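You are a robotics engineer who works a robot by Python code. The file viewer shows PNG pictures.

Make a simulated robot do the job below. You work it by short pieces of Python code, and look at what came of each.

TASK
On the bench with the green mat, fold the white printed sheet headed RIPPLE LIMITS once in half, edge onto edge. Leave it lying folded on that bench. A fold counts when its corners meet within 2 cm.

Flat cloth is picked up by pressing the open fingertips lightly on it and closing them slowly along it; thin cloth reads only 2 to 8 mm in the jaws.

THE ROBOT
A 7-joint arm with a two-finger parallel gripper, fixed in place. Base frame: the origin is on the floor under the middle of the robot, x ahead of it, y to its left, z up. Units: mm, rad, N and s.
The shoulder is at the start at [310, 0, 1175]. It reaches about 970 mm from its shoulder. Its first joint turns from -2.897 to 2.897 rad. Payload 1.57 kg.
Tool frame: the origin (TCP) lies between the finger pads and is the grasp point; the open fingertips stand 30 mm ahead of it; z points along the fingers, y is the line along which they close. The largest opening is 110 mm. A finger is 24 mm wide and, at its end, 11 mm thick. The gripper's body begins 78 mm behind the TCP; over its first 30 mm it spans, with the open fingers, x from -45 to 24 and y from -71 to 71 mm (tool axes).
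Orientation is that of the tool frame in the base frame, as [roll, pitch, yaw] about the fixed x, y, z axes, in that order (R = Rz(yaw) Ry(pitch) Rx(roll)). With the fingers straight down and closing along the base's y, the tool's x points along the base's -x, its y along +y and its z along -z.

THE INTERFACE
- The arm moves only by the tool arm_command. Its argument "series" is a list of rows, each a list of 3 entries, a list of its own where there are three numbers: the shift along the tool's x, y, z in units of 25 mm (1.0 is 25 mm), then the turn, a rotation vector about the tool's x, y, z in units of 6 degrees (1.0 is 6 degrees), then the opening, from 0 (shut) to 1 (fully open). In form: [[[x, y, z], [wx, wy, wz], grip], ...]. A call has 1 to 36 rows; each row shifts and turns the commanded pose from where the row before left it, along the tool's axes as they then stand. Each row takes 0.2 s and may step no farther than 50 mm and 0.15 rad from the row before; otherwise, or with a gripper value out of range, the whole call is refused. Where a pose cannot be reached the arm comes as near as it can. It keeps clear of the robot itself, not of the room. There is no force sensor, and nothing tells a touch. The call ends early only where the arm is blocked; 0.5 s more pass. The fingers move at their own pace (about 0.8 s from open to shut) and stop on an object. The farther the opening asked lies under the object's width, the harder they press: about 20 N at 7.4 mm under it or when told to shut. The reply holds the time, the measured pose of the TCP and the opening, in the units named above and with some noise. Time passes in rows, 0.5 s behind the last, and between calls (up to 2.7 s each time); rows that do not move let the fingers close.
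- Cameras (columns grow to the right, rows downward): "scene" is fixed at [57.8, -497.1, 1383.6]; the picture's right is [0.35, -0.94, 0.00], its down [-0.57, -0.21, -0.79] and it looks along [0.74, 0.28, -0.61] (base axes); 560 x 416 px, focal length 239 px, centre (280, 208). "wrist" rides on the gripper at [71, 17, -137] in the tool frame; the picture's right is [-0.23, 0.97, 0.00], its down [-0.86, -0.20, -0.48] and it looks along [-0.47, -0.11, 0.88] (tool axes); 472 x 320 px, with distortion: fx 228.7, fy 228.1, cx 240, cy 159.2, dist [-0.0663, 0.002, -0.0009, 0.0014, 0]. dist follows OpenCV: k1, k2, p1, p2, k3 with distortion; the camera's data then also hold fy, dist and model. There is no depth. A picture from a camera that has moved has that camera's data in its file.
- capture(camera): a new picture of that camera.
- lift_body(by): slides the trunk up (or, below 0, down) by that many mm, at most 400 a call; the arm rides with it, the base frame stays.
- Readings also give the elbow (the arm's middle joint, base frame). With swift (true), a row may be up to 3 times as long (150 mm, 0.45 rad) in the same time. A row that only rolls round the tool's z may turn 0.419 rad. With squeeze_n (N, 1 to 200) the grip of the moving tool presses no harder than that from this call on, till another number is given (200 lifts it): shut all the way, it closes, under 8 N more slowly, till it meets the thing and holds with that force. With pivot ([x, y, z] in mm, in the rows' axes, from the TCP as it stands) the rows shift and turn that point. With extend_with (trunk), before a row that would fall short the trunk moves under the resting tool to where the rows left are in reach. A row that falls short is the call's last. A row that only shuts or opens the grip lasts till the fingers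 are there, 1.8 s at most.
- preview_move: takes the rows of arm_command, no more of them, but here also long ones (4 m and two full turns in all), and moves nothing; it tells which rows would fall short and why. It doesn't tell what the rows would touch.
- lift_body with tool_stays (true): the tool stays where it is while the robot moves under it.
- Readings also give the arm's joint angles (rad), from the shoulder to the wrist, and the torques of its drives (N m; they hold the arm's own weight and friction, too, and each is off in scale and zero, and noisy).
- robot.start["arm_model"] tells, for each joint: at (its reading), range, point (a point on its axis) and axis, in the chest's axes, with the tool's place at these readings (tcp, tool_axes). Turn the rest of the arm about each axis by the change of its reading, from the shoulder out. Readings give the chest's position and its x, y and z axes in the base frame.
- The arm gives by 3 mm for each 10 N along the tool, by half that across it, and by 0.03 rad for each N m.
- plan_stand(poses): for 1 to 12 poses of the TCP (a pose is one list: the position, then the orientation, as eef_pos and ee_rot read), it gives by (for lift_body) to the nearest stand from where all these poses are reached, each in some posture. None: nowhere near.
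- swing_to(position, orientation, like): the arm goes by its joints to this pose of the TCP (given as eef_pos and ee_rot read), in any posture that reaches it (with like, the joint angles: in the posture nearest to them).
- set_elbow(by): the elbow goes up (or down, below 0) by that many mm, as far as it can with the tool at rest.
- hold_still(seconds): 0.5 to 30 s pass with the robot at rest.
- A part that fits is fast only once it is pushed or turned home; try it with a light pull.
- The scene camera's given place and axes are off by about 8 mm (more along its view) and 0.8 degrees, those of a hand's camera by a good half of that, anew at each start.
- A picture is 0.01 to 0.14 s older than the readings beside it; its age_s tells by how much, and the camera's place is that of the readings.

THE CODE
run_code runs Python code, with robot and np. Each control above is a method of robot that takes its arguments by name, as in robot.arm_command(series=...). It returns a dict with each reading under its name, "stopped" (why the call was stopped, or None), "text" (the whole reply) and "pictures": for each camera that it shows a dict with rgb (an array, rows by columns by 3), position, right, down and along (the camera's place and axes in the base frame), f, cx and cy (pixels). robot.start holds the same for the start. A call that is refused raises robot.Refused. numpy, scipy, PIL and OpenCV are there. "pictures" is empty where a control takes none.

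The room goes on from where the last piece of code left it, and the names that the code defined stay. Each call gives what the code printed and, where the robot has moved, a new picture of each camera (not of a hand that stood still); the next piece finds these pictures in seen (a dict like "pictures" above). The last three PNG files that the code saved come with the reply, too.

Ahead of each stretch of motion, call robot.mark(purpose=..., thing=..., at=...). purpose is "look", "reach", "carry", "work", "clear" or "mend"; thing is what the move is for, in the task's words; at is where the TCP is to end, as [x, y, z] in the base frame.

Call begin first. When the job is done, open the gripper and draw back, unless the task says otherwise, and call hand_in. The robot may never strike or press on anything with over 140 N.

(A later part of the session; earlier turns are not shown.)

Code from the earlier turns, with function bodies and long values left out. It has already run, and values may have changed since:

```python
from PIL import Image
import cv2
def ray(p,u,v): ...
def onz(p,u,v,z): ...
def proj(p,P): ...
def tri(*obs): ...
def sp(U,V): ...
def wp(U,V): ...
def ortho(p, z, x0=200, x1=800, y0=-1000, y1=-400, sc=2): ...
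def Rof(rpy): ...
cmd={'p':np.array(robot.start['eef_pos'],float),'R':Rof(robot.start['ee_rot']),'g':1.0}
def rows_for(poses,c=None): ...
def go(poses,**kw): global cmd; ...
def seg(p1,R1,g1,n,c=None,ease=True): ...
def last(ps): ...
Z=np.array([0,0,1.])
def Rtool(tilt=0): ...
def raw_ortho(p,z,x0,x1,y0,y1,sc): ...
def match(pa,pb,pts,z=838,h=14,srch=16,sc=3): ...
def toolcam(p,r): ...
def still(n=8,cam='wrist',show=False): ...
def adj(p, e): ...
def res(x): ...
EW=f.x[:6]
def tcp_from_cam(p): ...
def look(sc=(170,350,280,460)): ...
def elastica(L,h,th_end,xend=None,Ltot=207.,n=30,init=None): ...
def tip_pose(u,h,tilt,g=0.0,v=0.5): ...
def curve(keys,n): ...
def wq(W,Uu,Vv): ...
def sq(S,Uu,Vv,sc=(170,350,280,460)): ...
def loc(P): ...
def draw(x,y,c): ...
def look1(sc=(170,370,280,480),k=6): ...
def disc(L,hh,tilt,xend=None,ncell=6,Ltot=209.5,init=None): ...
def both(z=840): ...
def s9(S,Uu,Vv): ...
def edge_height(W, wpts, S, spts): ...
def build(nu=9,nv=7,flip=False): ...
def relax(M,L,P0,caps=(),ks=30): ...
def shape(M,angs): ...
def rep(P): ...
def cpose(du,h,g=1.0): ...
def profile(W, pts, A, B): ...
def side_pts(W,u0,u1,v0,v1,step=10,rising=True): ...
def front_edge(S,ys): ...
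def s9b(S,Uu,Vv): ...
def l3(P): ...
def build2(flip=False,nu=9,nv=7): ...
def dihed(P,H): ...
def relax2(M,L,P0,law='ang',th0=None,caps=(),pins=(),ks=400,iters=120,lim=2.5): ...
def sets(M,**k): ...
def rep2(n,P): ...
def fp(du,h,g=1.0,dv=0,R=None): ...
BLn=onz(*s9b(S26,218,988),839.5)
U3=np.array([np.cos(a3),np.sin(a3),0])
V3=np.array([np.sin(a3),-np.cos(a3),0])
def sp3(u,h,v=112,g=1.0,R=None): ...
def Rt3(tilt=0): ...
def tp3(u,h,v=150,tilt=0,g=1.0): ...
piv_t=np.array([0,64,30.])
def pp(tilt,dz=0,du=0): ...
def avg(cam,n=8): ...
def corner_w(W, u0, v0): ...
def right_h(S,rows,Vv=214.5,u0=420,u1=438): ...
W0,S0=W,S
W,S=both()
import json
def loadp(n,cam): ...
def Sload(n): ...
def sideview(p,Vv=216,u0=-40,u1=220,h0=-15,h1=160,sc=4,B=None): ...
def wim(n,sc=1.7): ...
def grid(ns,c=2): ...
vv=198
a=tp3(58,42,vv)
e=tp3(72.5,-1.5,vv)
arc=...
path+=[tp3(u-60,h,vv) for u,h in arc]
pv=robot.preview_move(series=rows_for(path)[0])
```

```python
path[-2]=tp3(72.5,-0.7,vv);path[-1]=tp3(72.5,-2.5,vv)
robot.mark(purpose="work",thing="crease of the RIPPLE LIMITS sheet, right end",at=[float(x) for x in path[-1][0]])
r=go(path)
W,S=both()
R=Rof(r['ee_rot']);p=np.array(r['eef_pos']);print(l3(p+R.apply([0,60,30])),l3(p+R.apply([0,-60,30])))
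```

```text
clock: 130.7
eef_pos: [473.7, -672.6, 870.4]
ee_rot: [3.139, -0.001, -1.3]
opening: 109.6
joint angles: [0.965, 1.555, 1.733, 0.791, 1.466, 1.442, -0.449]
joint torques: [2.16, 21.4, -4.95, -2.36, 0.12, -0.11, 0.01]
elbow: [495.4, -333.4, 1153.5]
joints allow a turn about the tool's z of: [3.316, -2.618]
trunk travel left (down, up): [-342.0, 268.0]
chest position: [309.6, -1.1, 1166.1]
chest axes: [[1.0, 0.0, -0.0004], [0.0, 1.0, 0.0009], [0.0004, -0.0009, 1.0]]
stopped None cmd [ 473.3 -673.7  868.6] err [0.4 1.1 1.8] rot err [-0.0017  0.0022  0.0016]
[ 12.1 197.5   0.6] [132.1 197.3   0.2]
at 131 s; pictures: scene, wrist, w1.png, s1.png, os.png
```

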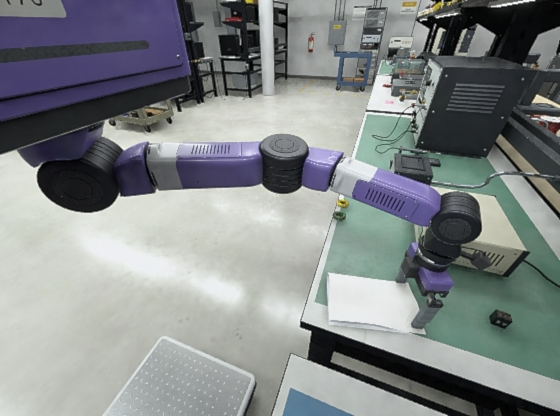

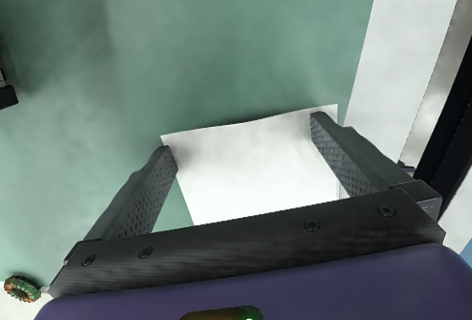

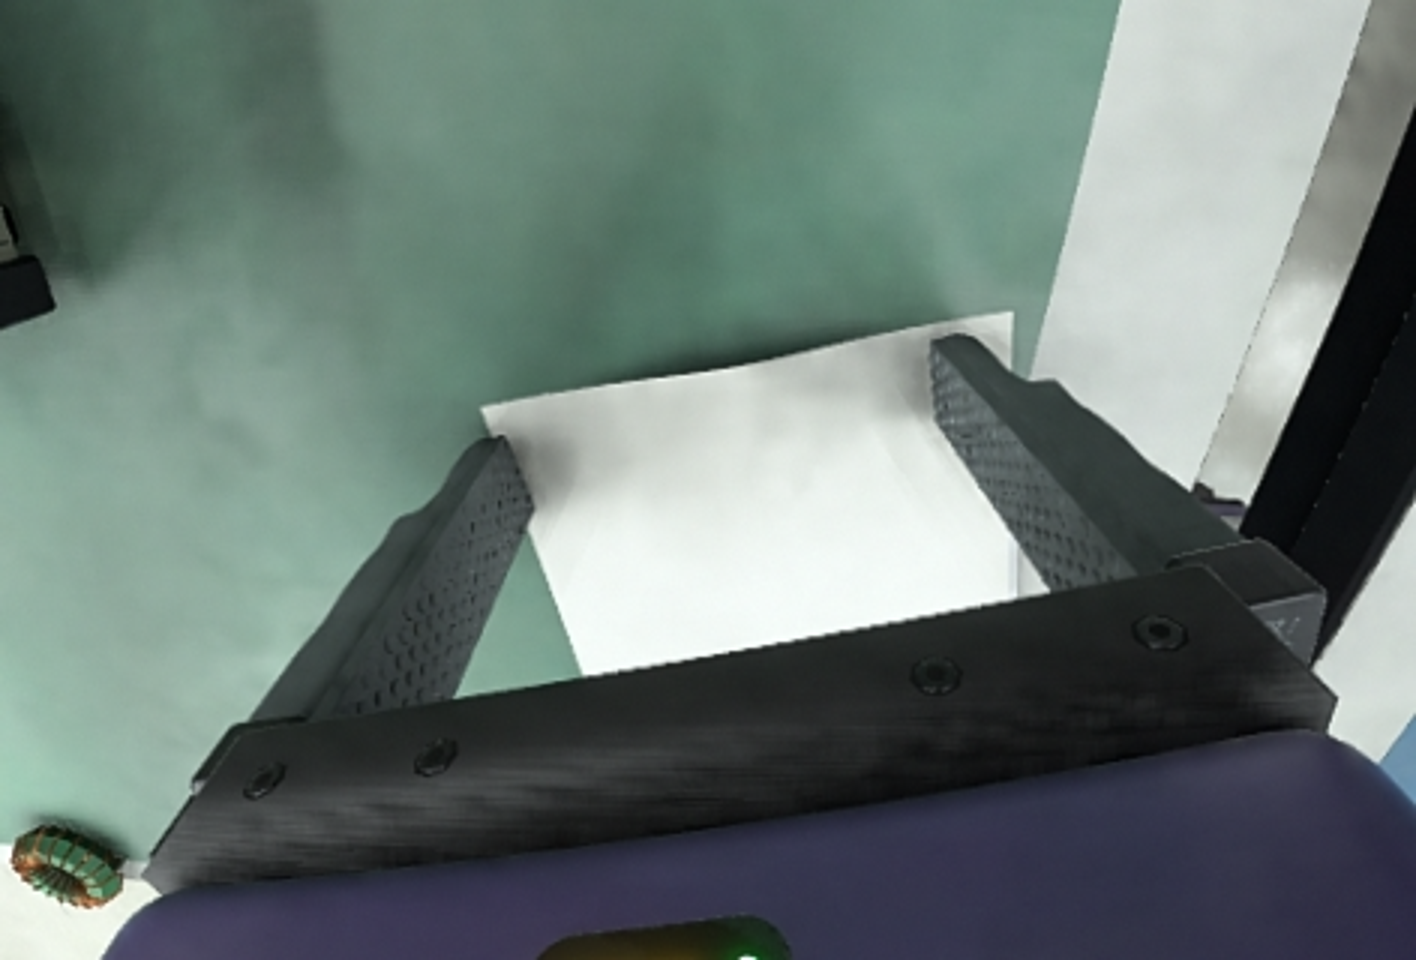

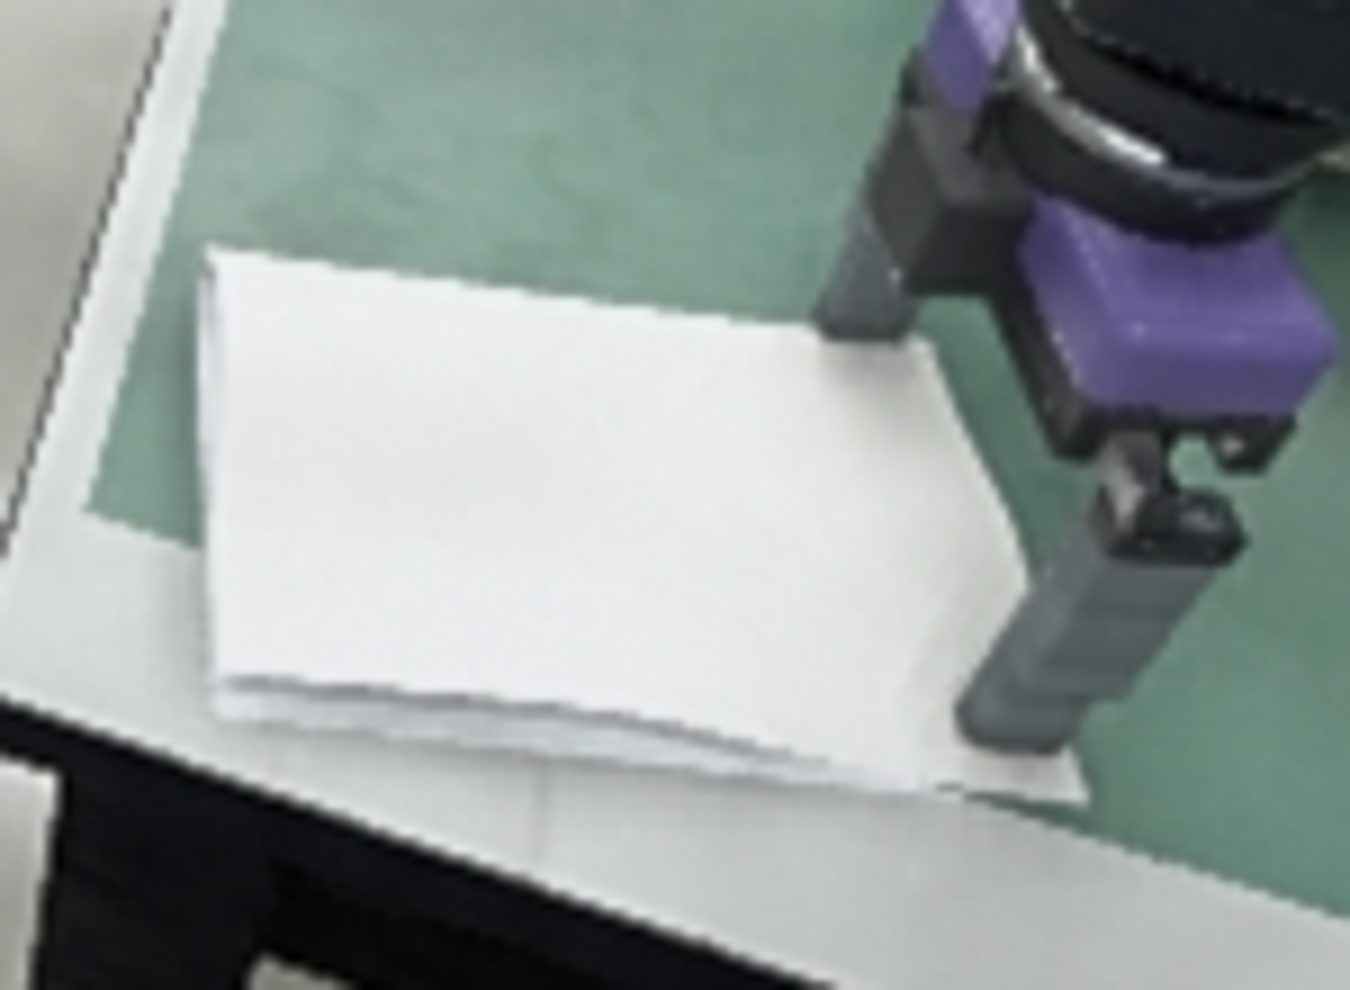

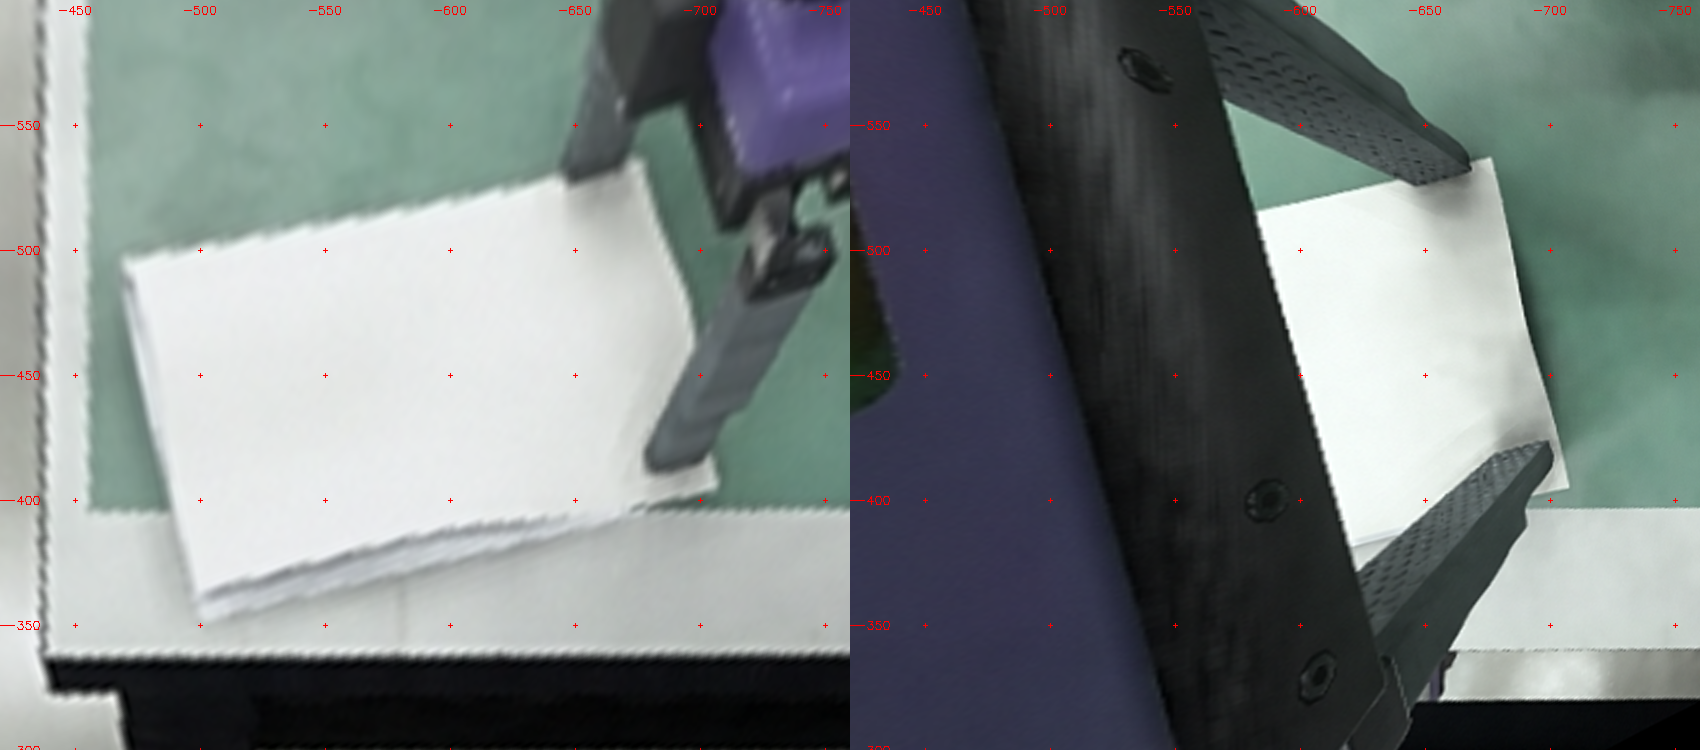

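```python
W=avg('wrist');S=avg('scene')
print('fold right',l3(onz(*wq(W,481,407),842)),'top corner',l3(onz(*wq(W,1013,310),842)),l3(onz(*s9(S,1089,801),842)))
for q in [(215,722),(400,738),(600,762),(800,786),(930,793)]: print('lower edge',l3(onz(*s9(S,*q),841)))
Image.fromarray(np.clip((S['rgb'][312:342,322:432].astype(float)-150)*2.4,0,255).astype(np.uint8)).resize((110*14,30*14),Image.BICUBIC).save('a.png')
S164=Sload('164');S169=Sload('169')
Image.fromarray(np.vstack([np.clip((q['rgb'][312:342,322:432].astype(float)-150)*2.4,0,255).astype(np.uint8) for q in (S,S164,S169,S0)])).resize((110*12,120*12),Image.BICUBIC).save('a.png')
def Wload(n):
    p=loadp(n,'wrist');return adj(p,EW)
for n,pts in (('164',[(209/1.7,(1219-1088)/1.7),(552/1.7,(1143-1088)/1.7)]),):
    w=Wload(n)
    for q in pts: print(n,[l3(onz(w,q[0]-.3,q[1]-.3,z)) for z in (842,848)])
Image.fromarray(sideview(S,h1=70,Vv=215)).save('b.png')
```

```text
fold right [131.4 218.4   2. ] top corner [ -2.6 213.7   2. ] [ -3.6 211.7   2. ]
lower edge [-1.9 -1.1  1. ]
lower edge [-2.  45.2  1. ]
lower edge [-3.8 94.3  1. ]
lower edge [ -5.5 142.4   1. ]
lower edge [ -4.5 173.9   1. ]
164 [array([135., 217.,   2.]), array([132. , 217.2,   8. ])]
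164 [array([ -3.1, 213.2,   2. ]), array([ -1.1, 213.5,   8. ])]
at 131 s; pictures: a.png, b.png
```

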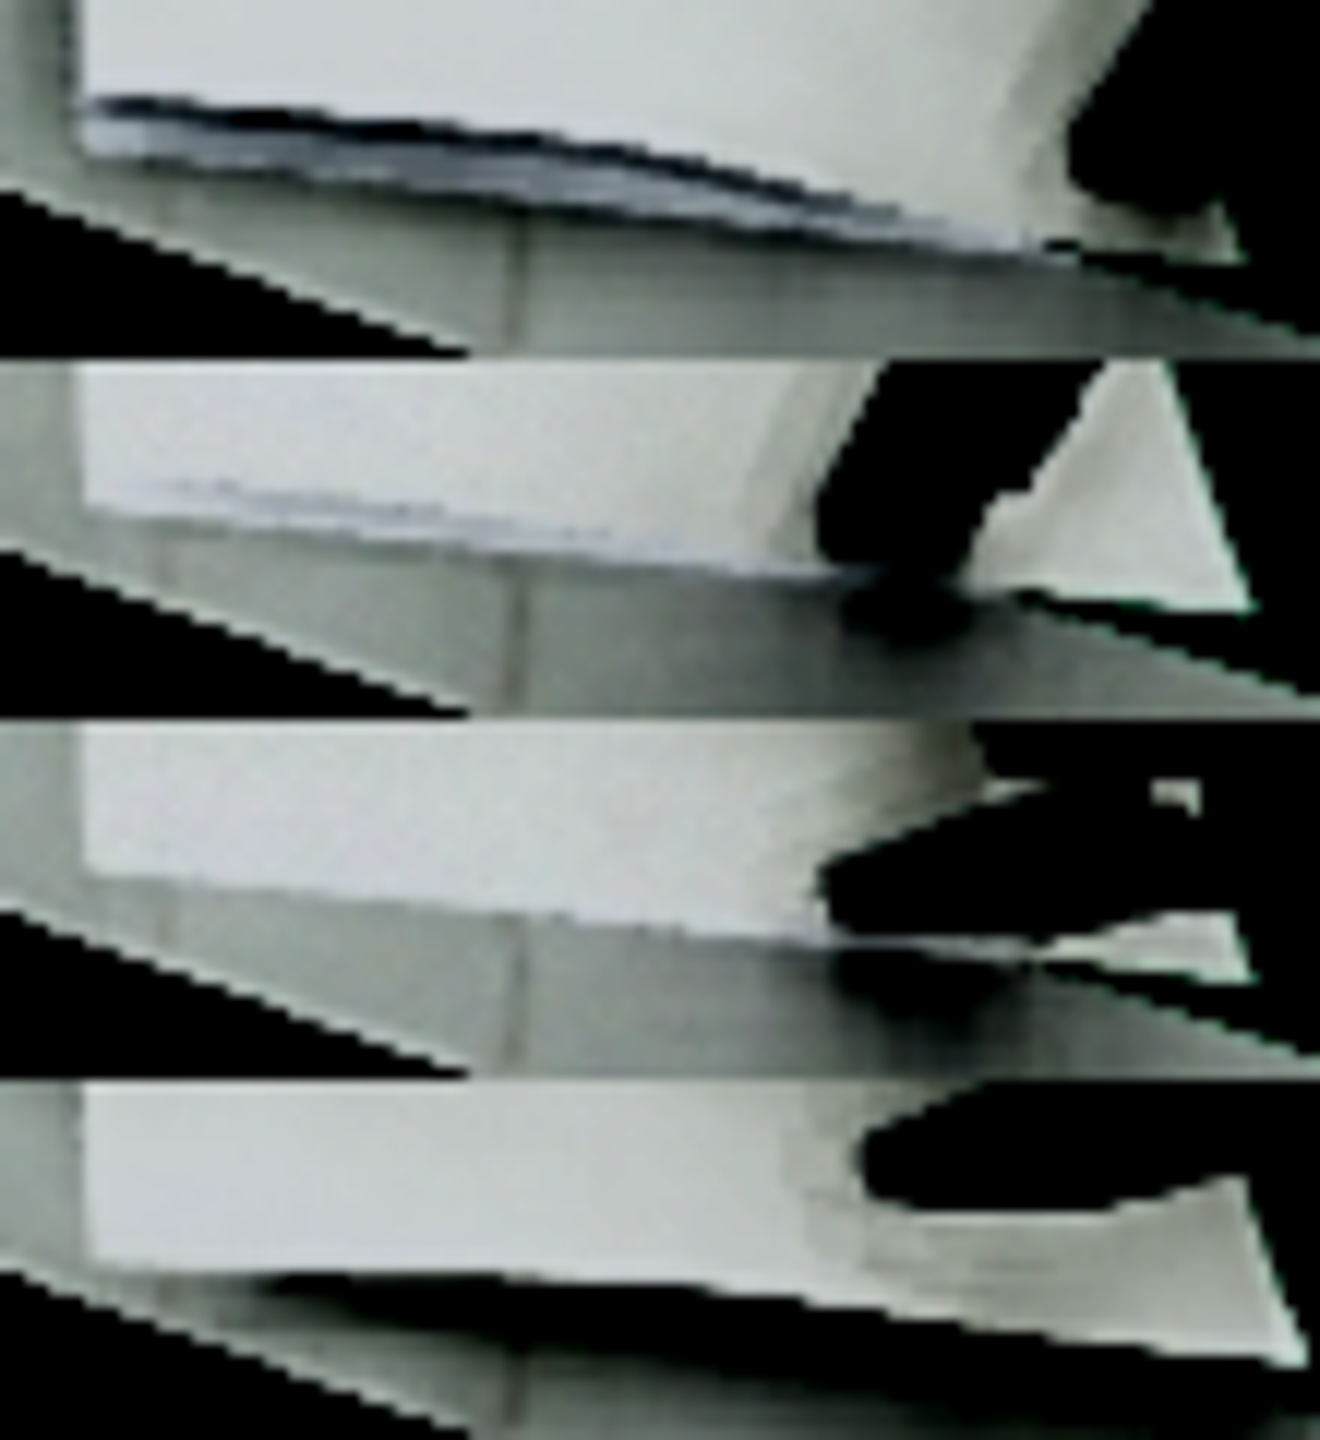

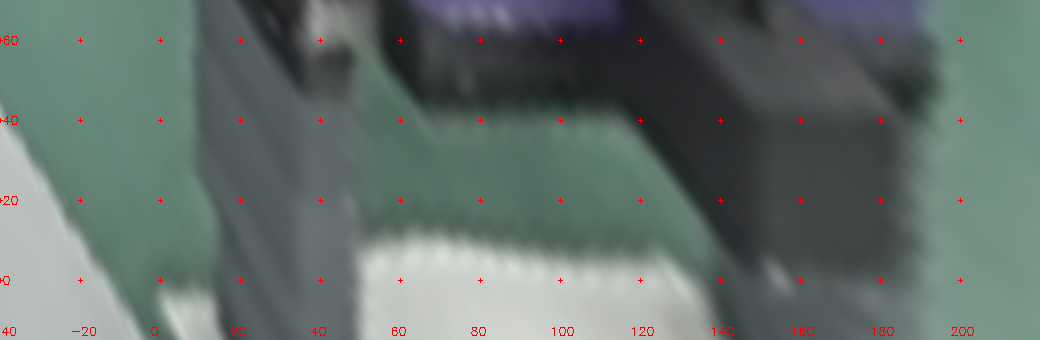

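```python
Sa,Wa=S,W
robot.hold_still(seconds=15)
W=avg('wrist');S=avg('scene')
d=(S['rgb'][262:342,320:432].astype(float)-Sa['rgb'][262:342,320:432]).mean(2)
d2=(W['rgb'][90:230,140:350].astype(float)-Wa['rgb'][90:230,140:350]).mean(2)
a=cv2.resize(np.clip(128+4*d,0,255).astype(np.uint8),(112*8,80*8),interpolation=cv2.INTER_NEAREST)
b=cv2.resize(np.clip(128+4*d2,0,255).astype(np.uint8),(960,640),interpolation=cv2.INTER_NEAREST)
Image.fromarray(np.hstack([a,b])).save('a.png')
```

```text
at 146 s; pictures: scene, wrist, a.png
```

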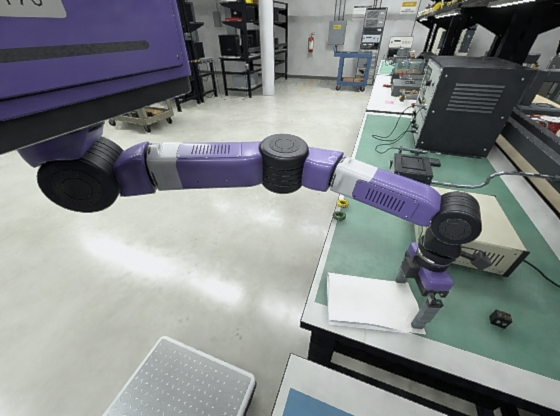

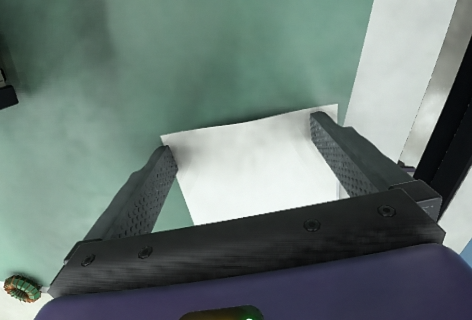

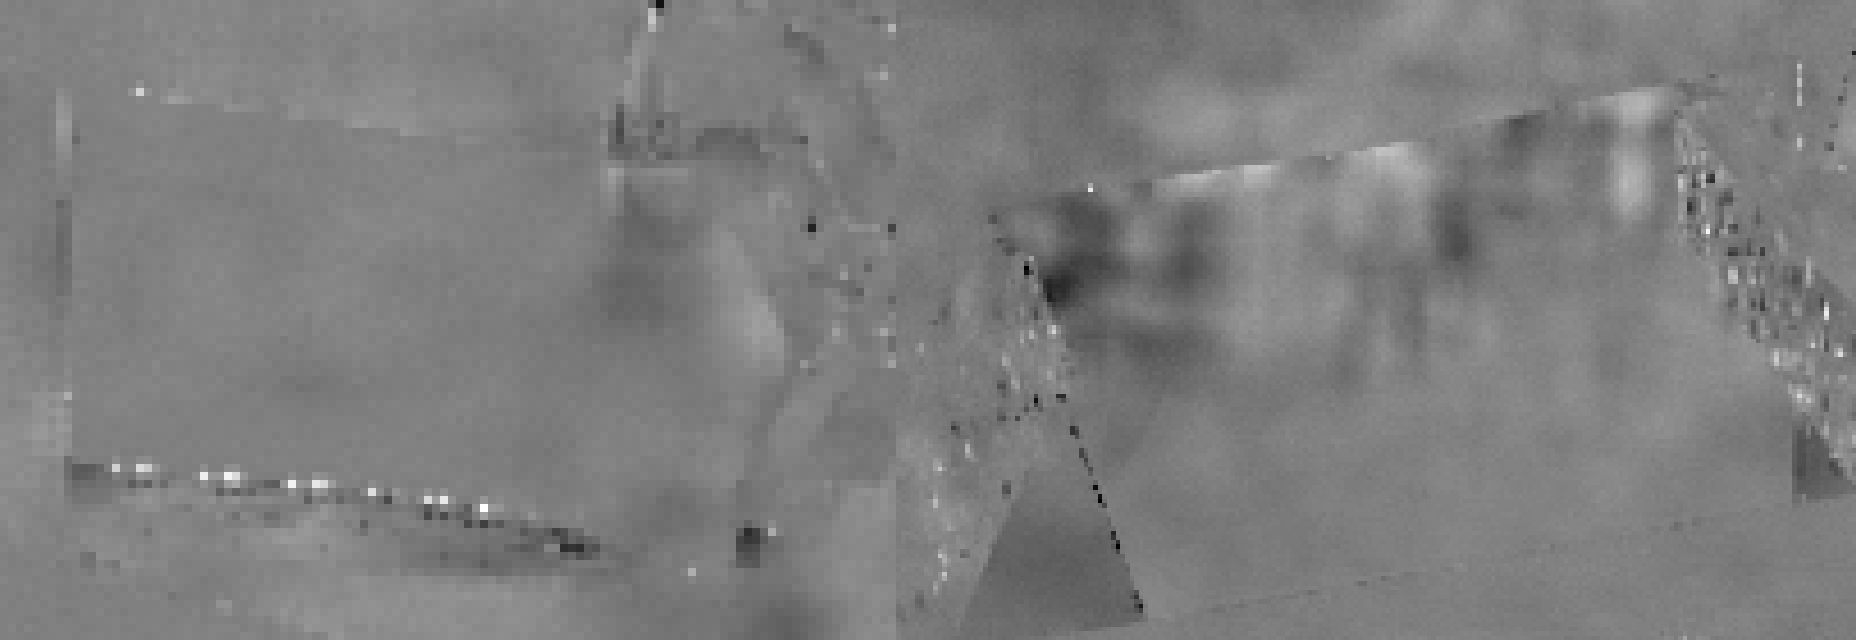

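```python
piv=cmd['p']+cmd['R'].apply(piv_t);print(piv);dz0=piv[2]-839.6;piv[2]=839.6
n=10;ts=[21*(0.5*t+0.25*(1-np.cos(np.pi*t))) for t in np.arange(1,n+1)/n]
path=[pp(t,dz0+(0.5-dz0)*min(1,(i+1)/3)) for i,t in enumerate(ts)]
robot.mark(purpose="clear",thing="crease of the RIPPLE LIMITS sheet",at=[float(x) for x in path[-1][0]])
r=go(path)
W,S=both()
```

```text
[ 411.63922608 -690.70811099  838.6       ]
clock: 148.2
eef_pos: [458.2, -678.6, 892.6]
ee_rot: [-2.779, 0.001, -1.302]
opening: 109.6
joint angles: [1.178, 1.607, 1.894, 0.674, 1.606, 1.587, -0.545]
joint torques: [3.33, 23.19, -3.69, -3.18, 0.43, 0.31, -0.1]
elbow: [422.9, -364.9, 1167.8]
joints allow a turn about the tool's z of: [3.491, -2.443]
trunk travel left (down, up): [-342.0, 268.0]
chest position: [309.5, -1.3, 1166.0]
chest axes: [[1.0, 0.0001, -0.0003], [-0.0001, 1.0, 0.001], [0.0003, -0.001, 1.0]]
stopped None cmd [ 458.9 -677.7  891. ] err [-0.7 -0.9  1.6] rot err [-0.0001  0.0041 -0.0004]
at 148 s; pictures: scene, wrist, w1.png, s1.png, os.png
```

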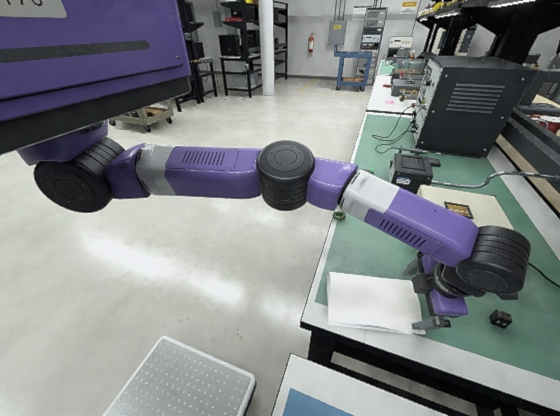

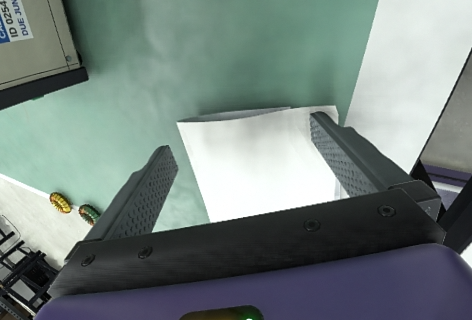

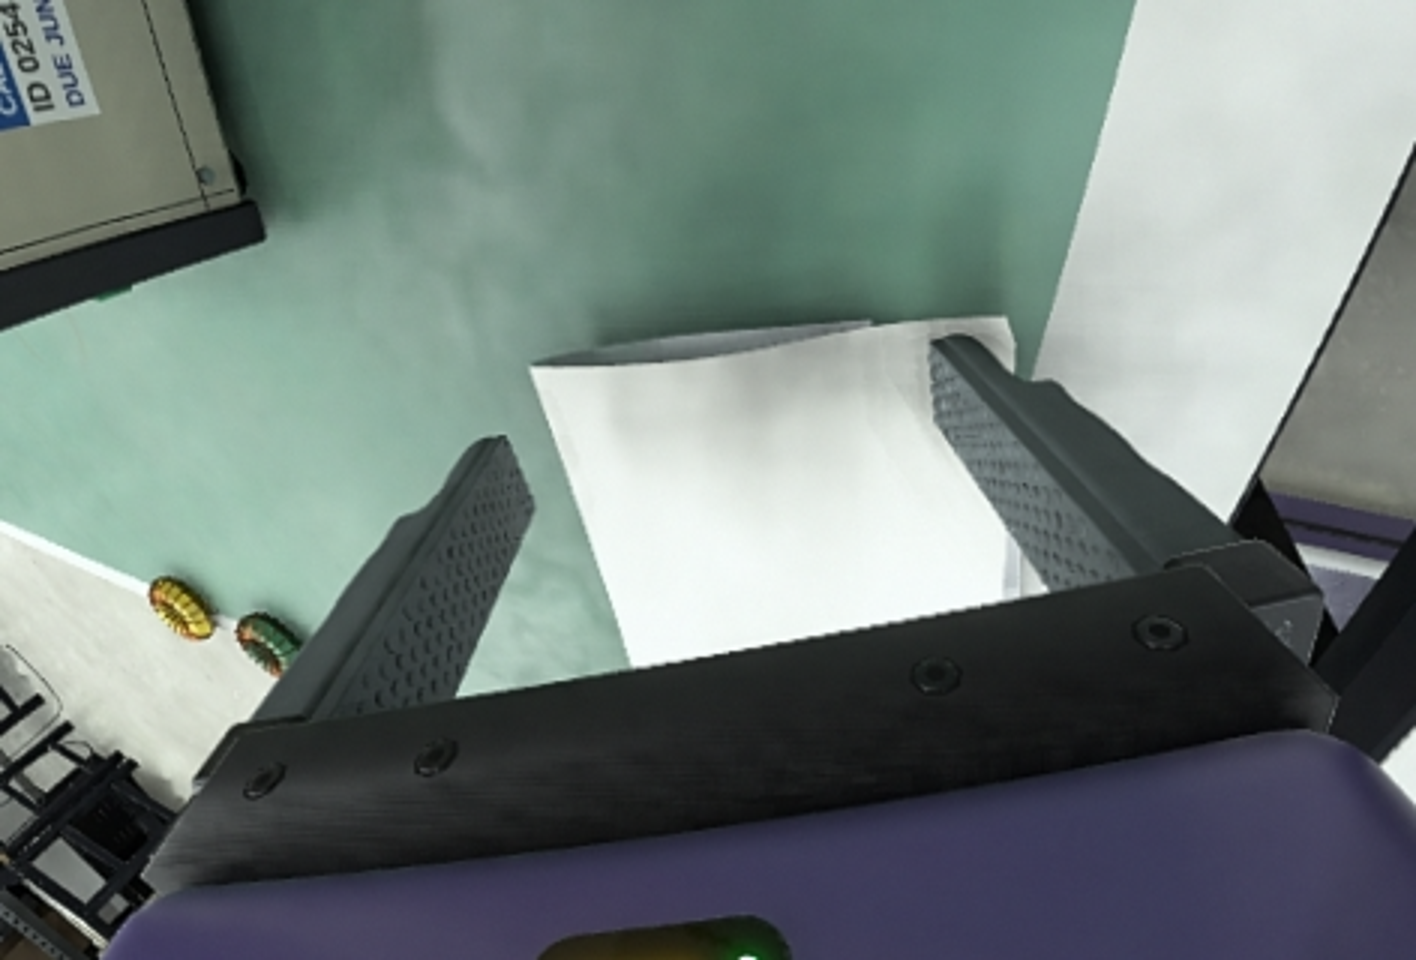

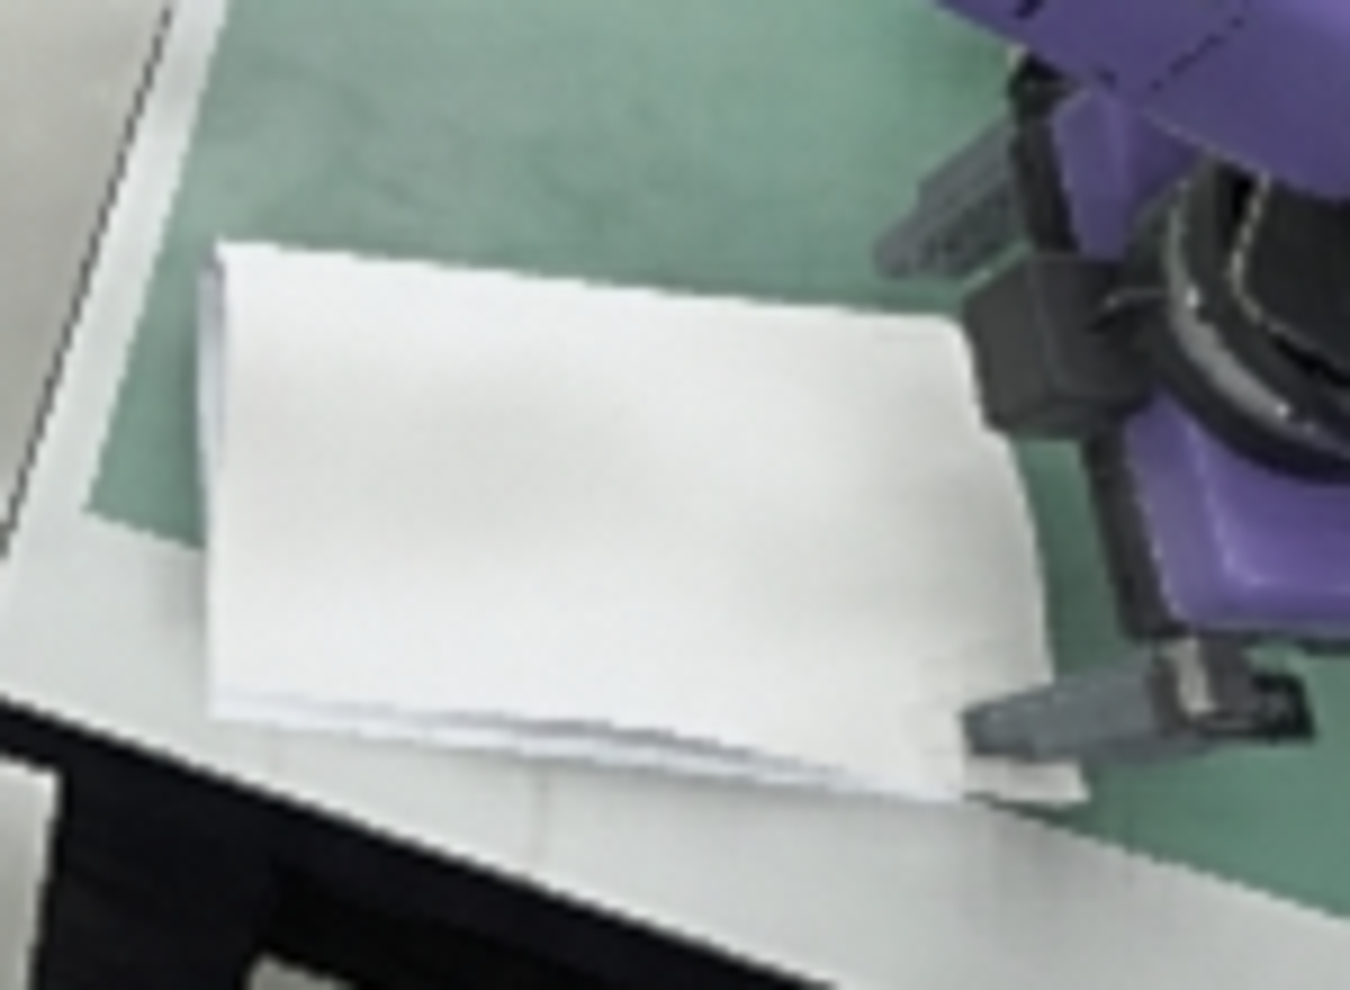

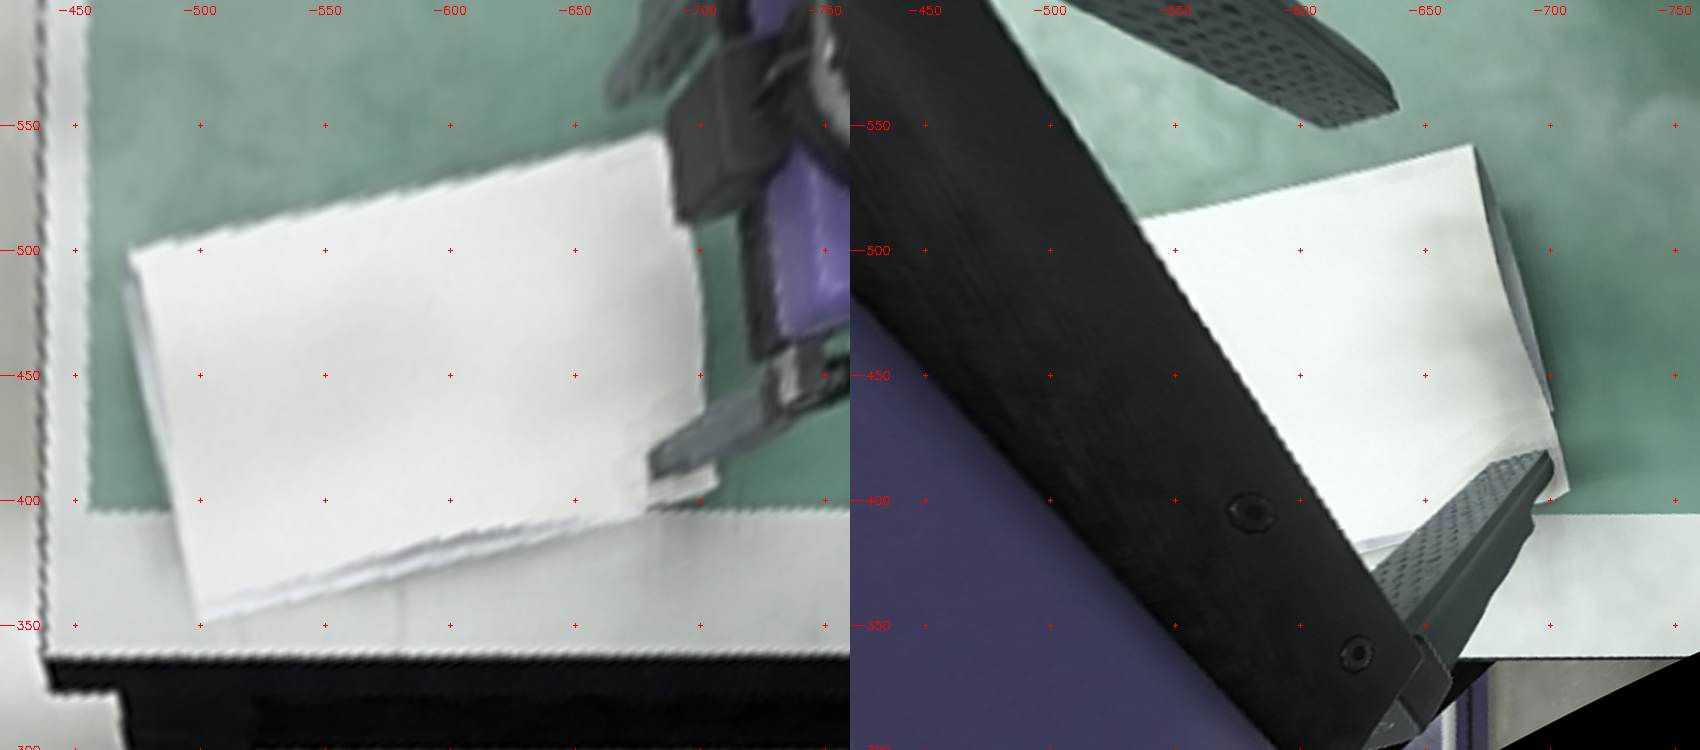

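```python
t=tri(wq(W,531,366),s9(S,955,322));print('fold right',l3(t[0]),t[1])
for q in [(212,718),(400,738),(600,762),(800,788),(950,800)]: print('lower edge',l3(onz(*s9(S,*q),841)))
Wp,Sp=avg('wrist'),avg('scene')
pe=pp(21,34)[0]
robot.mark(purpose="clear",thing="folded RIPPLE LIMITS sheet",at=[float(x) for x in pe])
dzs=[1.5,2.5,3.5,4.5,5.5,7,8.5,10,12,14,16,18,20.5,23,26,29,32,34]
r=go([pp(21,d) for d in dzs])
W,S=both()
```

```text
fold right [125.  217.7  17.1] [0.7, 0.7]
lower edge [-0.9 -1.8  1. ]
lower edge [-2.  45.2  1. ]
lower edge [-3.8 94.3  1. ]
lower edge [ -6.  142.2   1. ]
lower edge [ -5.8 178.2   1. ]
clock: 152.0
eef_pos: [459.0, -677.6, 923.6]
ee_rot: [-2.773, 0.002, -1.303]
opening: 109.7
joint angles: [1.173, 1.653, 1.881, 0.689, 1.593, 1.627, -0.539]
joint torques: [2.74, 26.38, -5.44, -3.64, 0.29, 0.49, -0.02]
elbow: [424.1, -366.8, 1188.0]
joints allow a turn about the tool's z of: [3.491, -2.443]
trunk travel left (down, up): [-342.0, 268.0]
chest position: [309.6, -0.6, 1166.4]
chest axes: [[1.0, 0.0, -0.0004], [0.0, 1.0, 0.0011], [0.0004, -0.0011, 1.0]]
stopped None cmd [ 458.9 -677.7  924.5] err [ 0.1  0.1 -0.9] rot err [ 0.0025 -0.0015 -0.0014]
at 152 s; pictures: scene, wrist, w1.png, s1.png, os.png
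```

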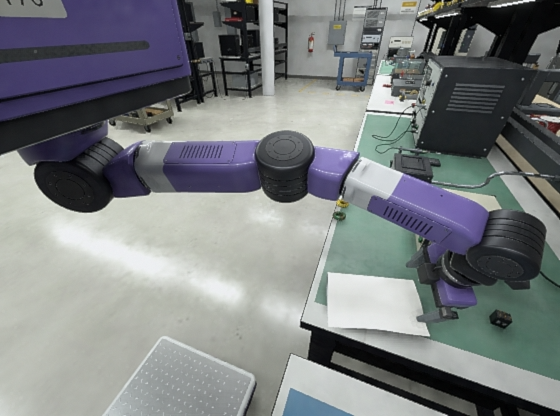

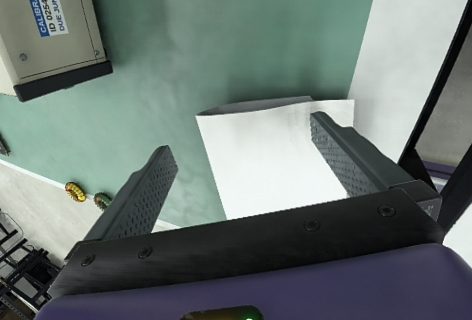

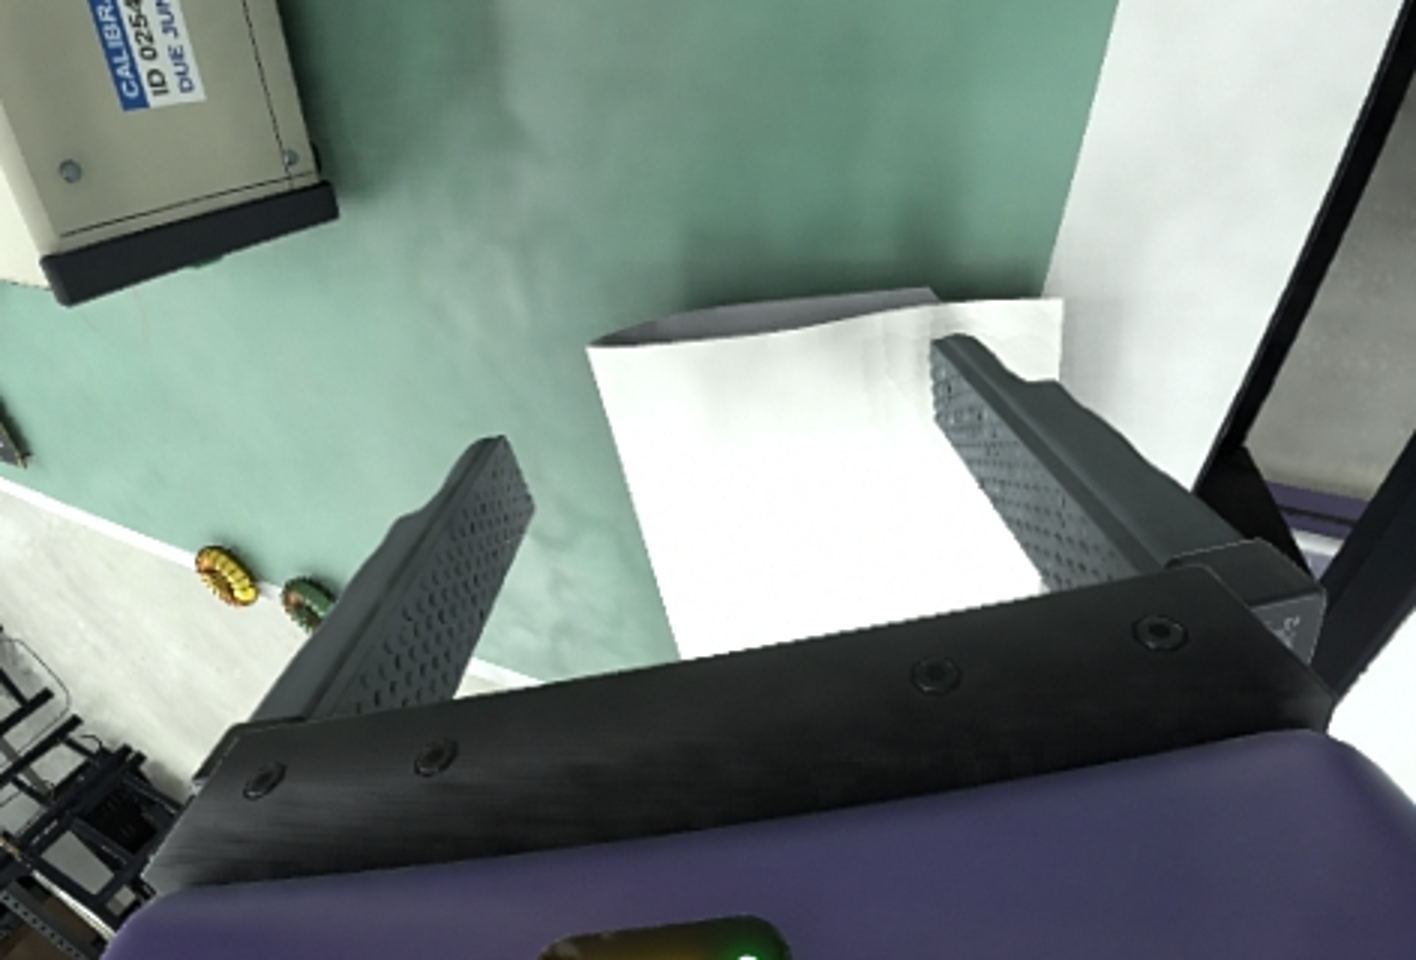

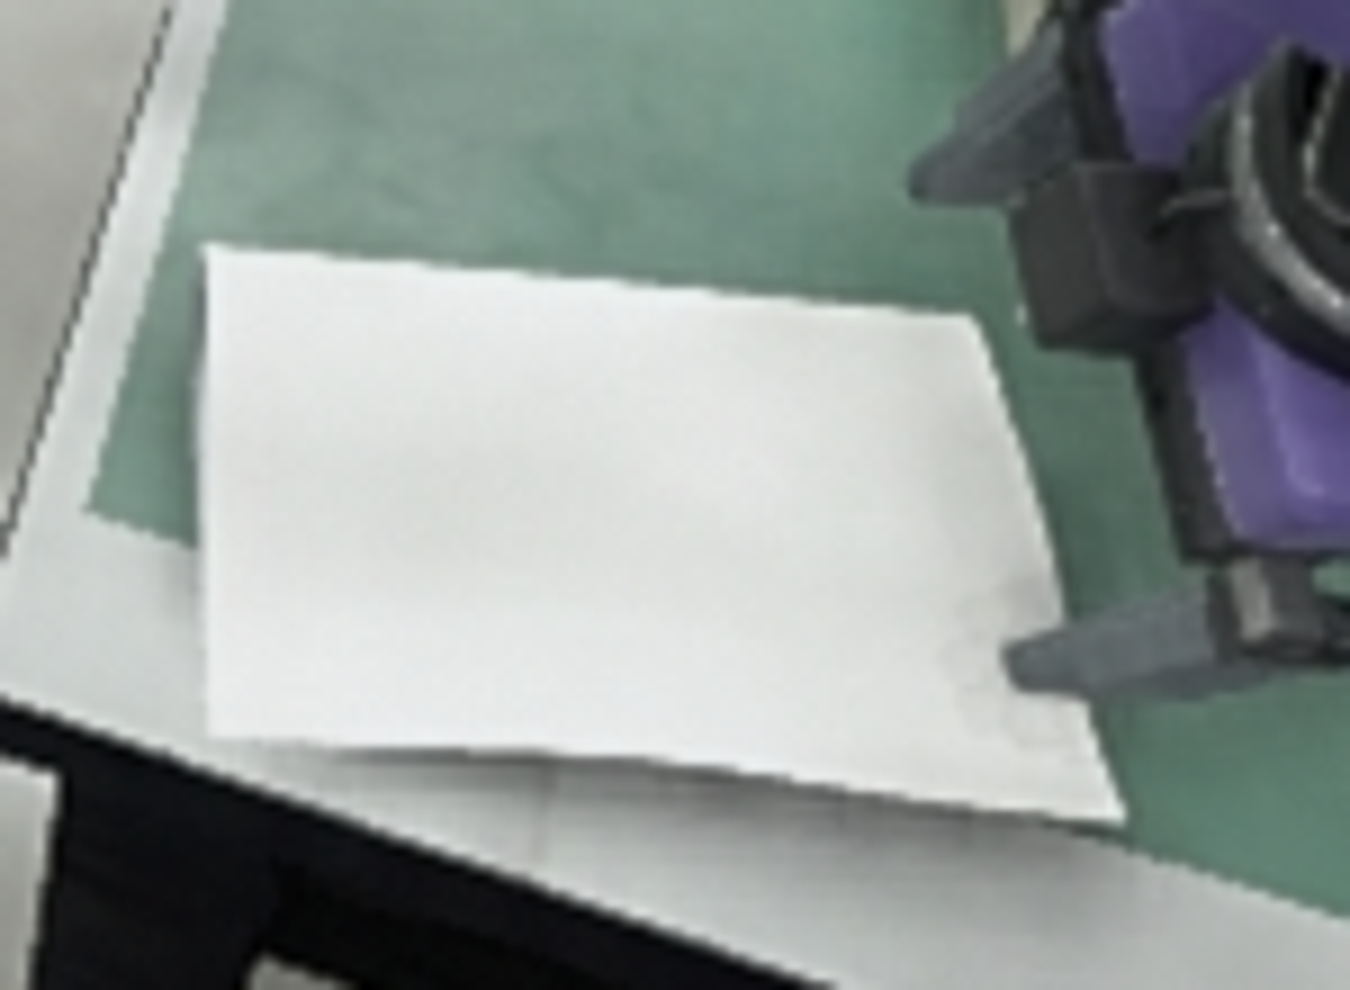

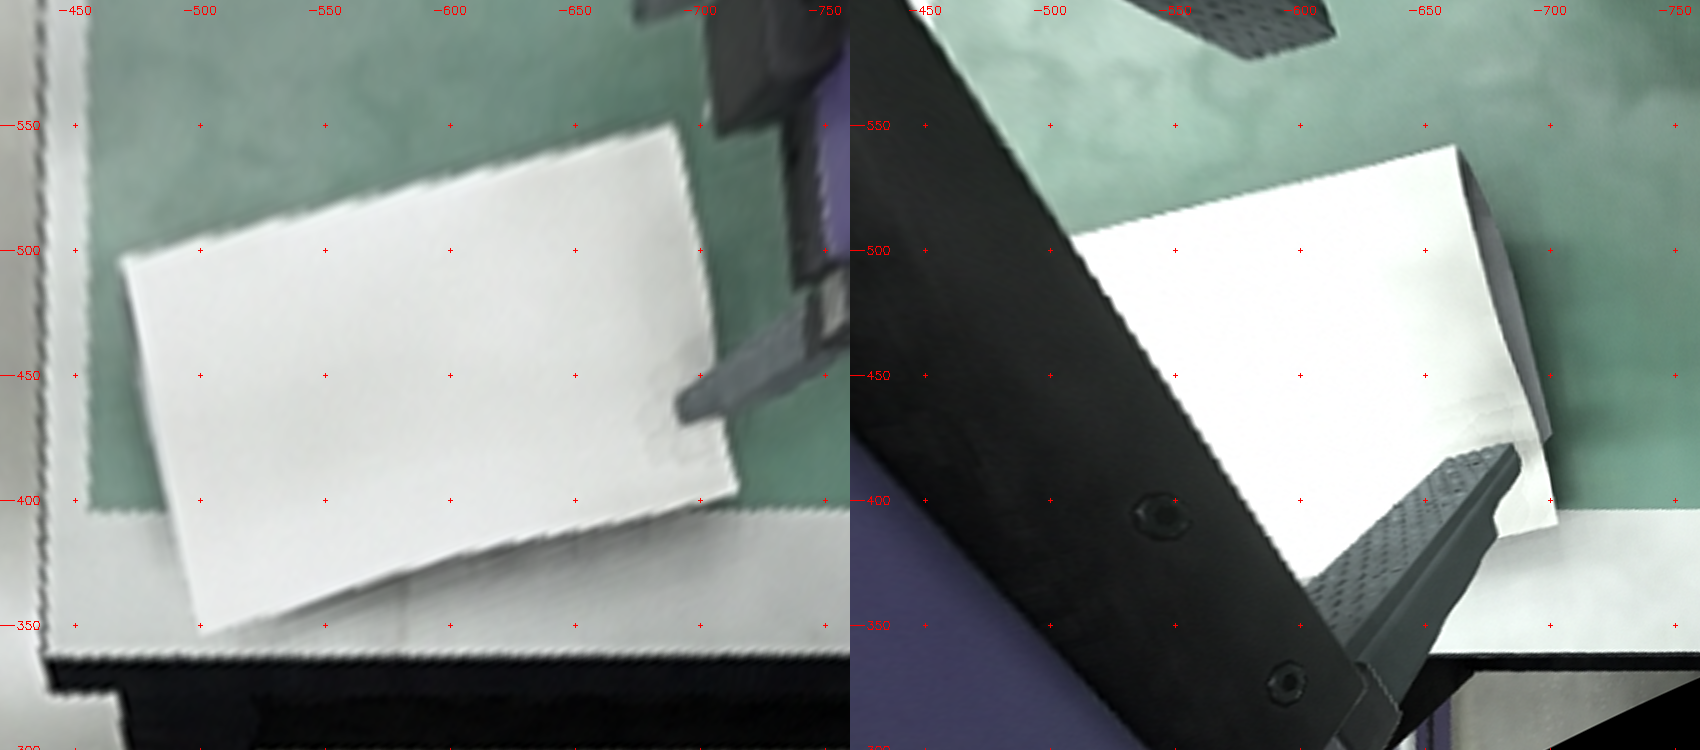

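```python
W=avg('wrist');S=avg('scene')
t=tri(wq(W,1063,297),s9(S,1128,822));print('top right',l3(t[0]),t[1])
t=tri(wq(W,586,347),s9(S,974,316));print('fold right',l3(t[0]),t[1])
print('top left',[l3(onz(*s9(S,209,739),z)) for z in (841,845)])
for q in [(930,287),(820,295),(720,306),(660,320)]: print('lower right edge',l3(onz(*wq(W,*q),841)))
print('before: lower right edge',[l3(onz(*wq(Wp,*q),841)) for q in [(870,320),(760,326),(660,336)]],'top corner',l3(onz(*wq(Wp,1005,316),842)))
print(right_h(S,range(325,335),Vv=212))
Image.fromarray(W['rgb'][80:140,185:365]).resize((180*8,60*8),Image.BICUBIC).save('b.png')
Image.fromarray(sideview(S,h1=70,Vv=213)).save('d.png')
Image.fromarray(np.vstack([np.clip((q['rgb'][312:342,322:436].astype(float)-120)*1.9,0,255).astype(np.uint8) for q in (Sp,S,S0)])).resize((114*12,90*12),Image.BICUBIC).save('a.png')
```

```text
top right [-15.5 210.7  17.2] [0.2, 0.2]
fold right [117.3 215.6  32.1] [0.4, 0.4]
top left [array([-6.4, -2.9,  1. ]), array([-8.4, -3.5,  5. ])]
lower right edge [ 18.9 212.2   1. ]
lower right edge [ 51.3 213.6   1. ]
lower right edge [ 84.6 214.    1. ]
lower right edge [107.5 211.9   1. ]
before: lower right edge [array([ 28.1, 215.4,   1. ]), array([ 57.8, 216.9,   1. ]), array([ 88.6, 217.2,   1. ])] top corner [ -4.2 213.4   2. ]
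[[ 8.70e+00  2.12e+02  1.57e+01]
 [ 6.40e+00  2.12e+02  1.56e+01]
 [ 4.20e+00  2.12e+02  1.58e+01]
 [ 2.40e+00  2.12e+02  1.49e+01]
 [ 1.00e-01  2.12e+02  1.50e+01]
 [-2.20e+00  2.12e+02  1.53e+01]
 [-4.10e+00  2.12e+02  1.48e+01]
 [-6.50e+00  2.12e+02  1.52e+01]
 [-8.50e+00  2.12e+02  1.51e+01]
 [-1.08e+01  2.12e+02  1.54e+01]]
at 152 s; pictures: b.png, d.png, a.png
```

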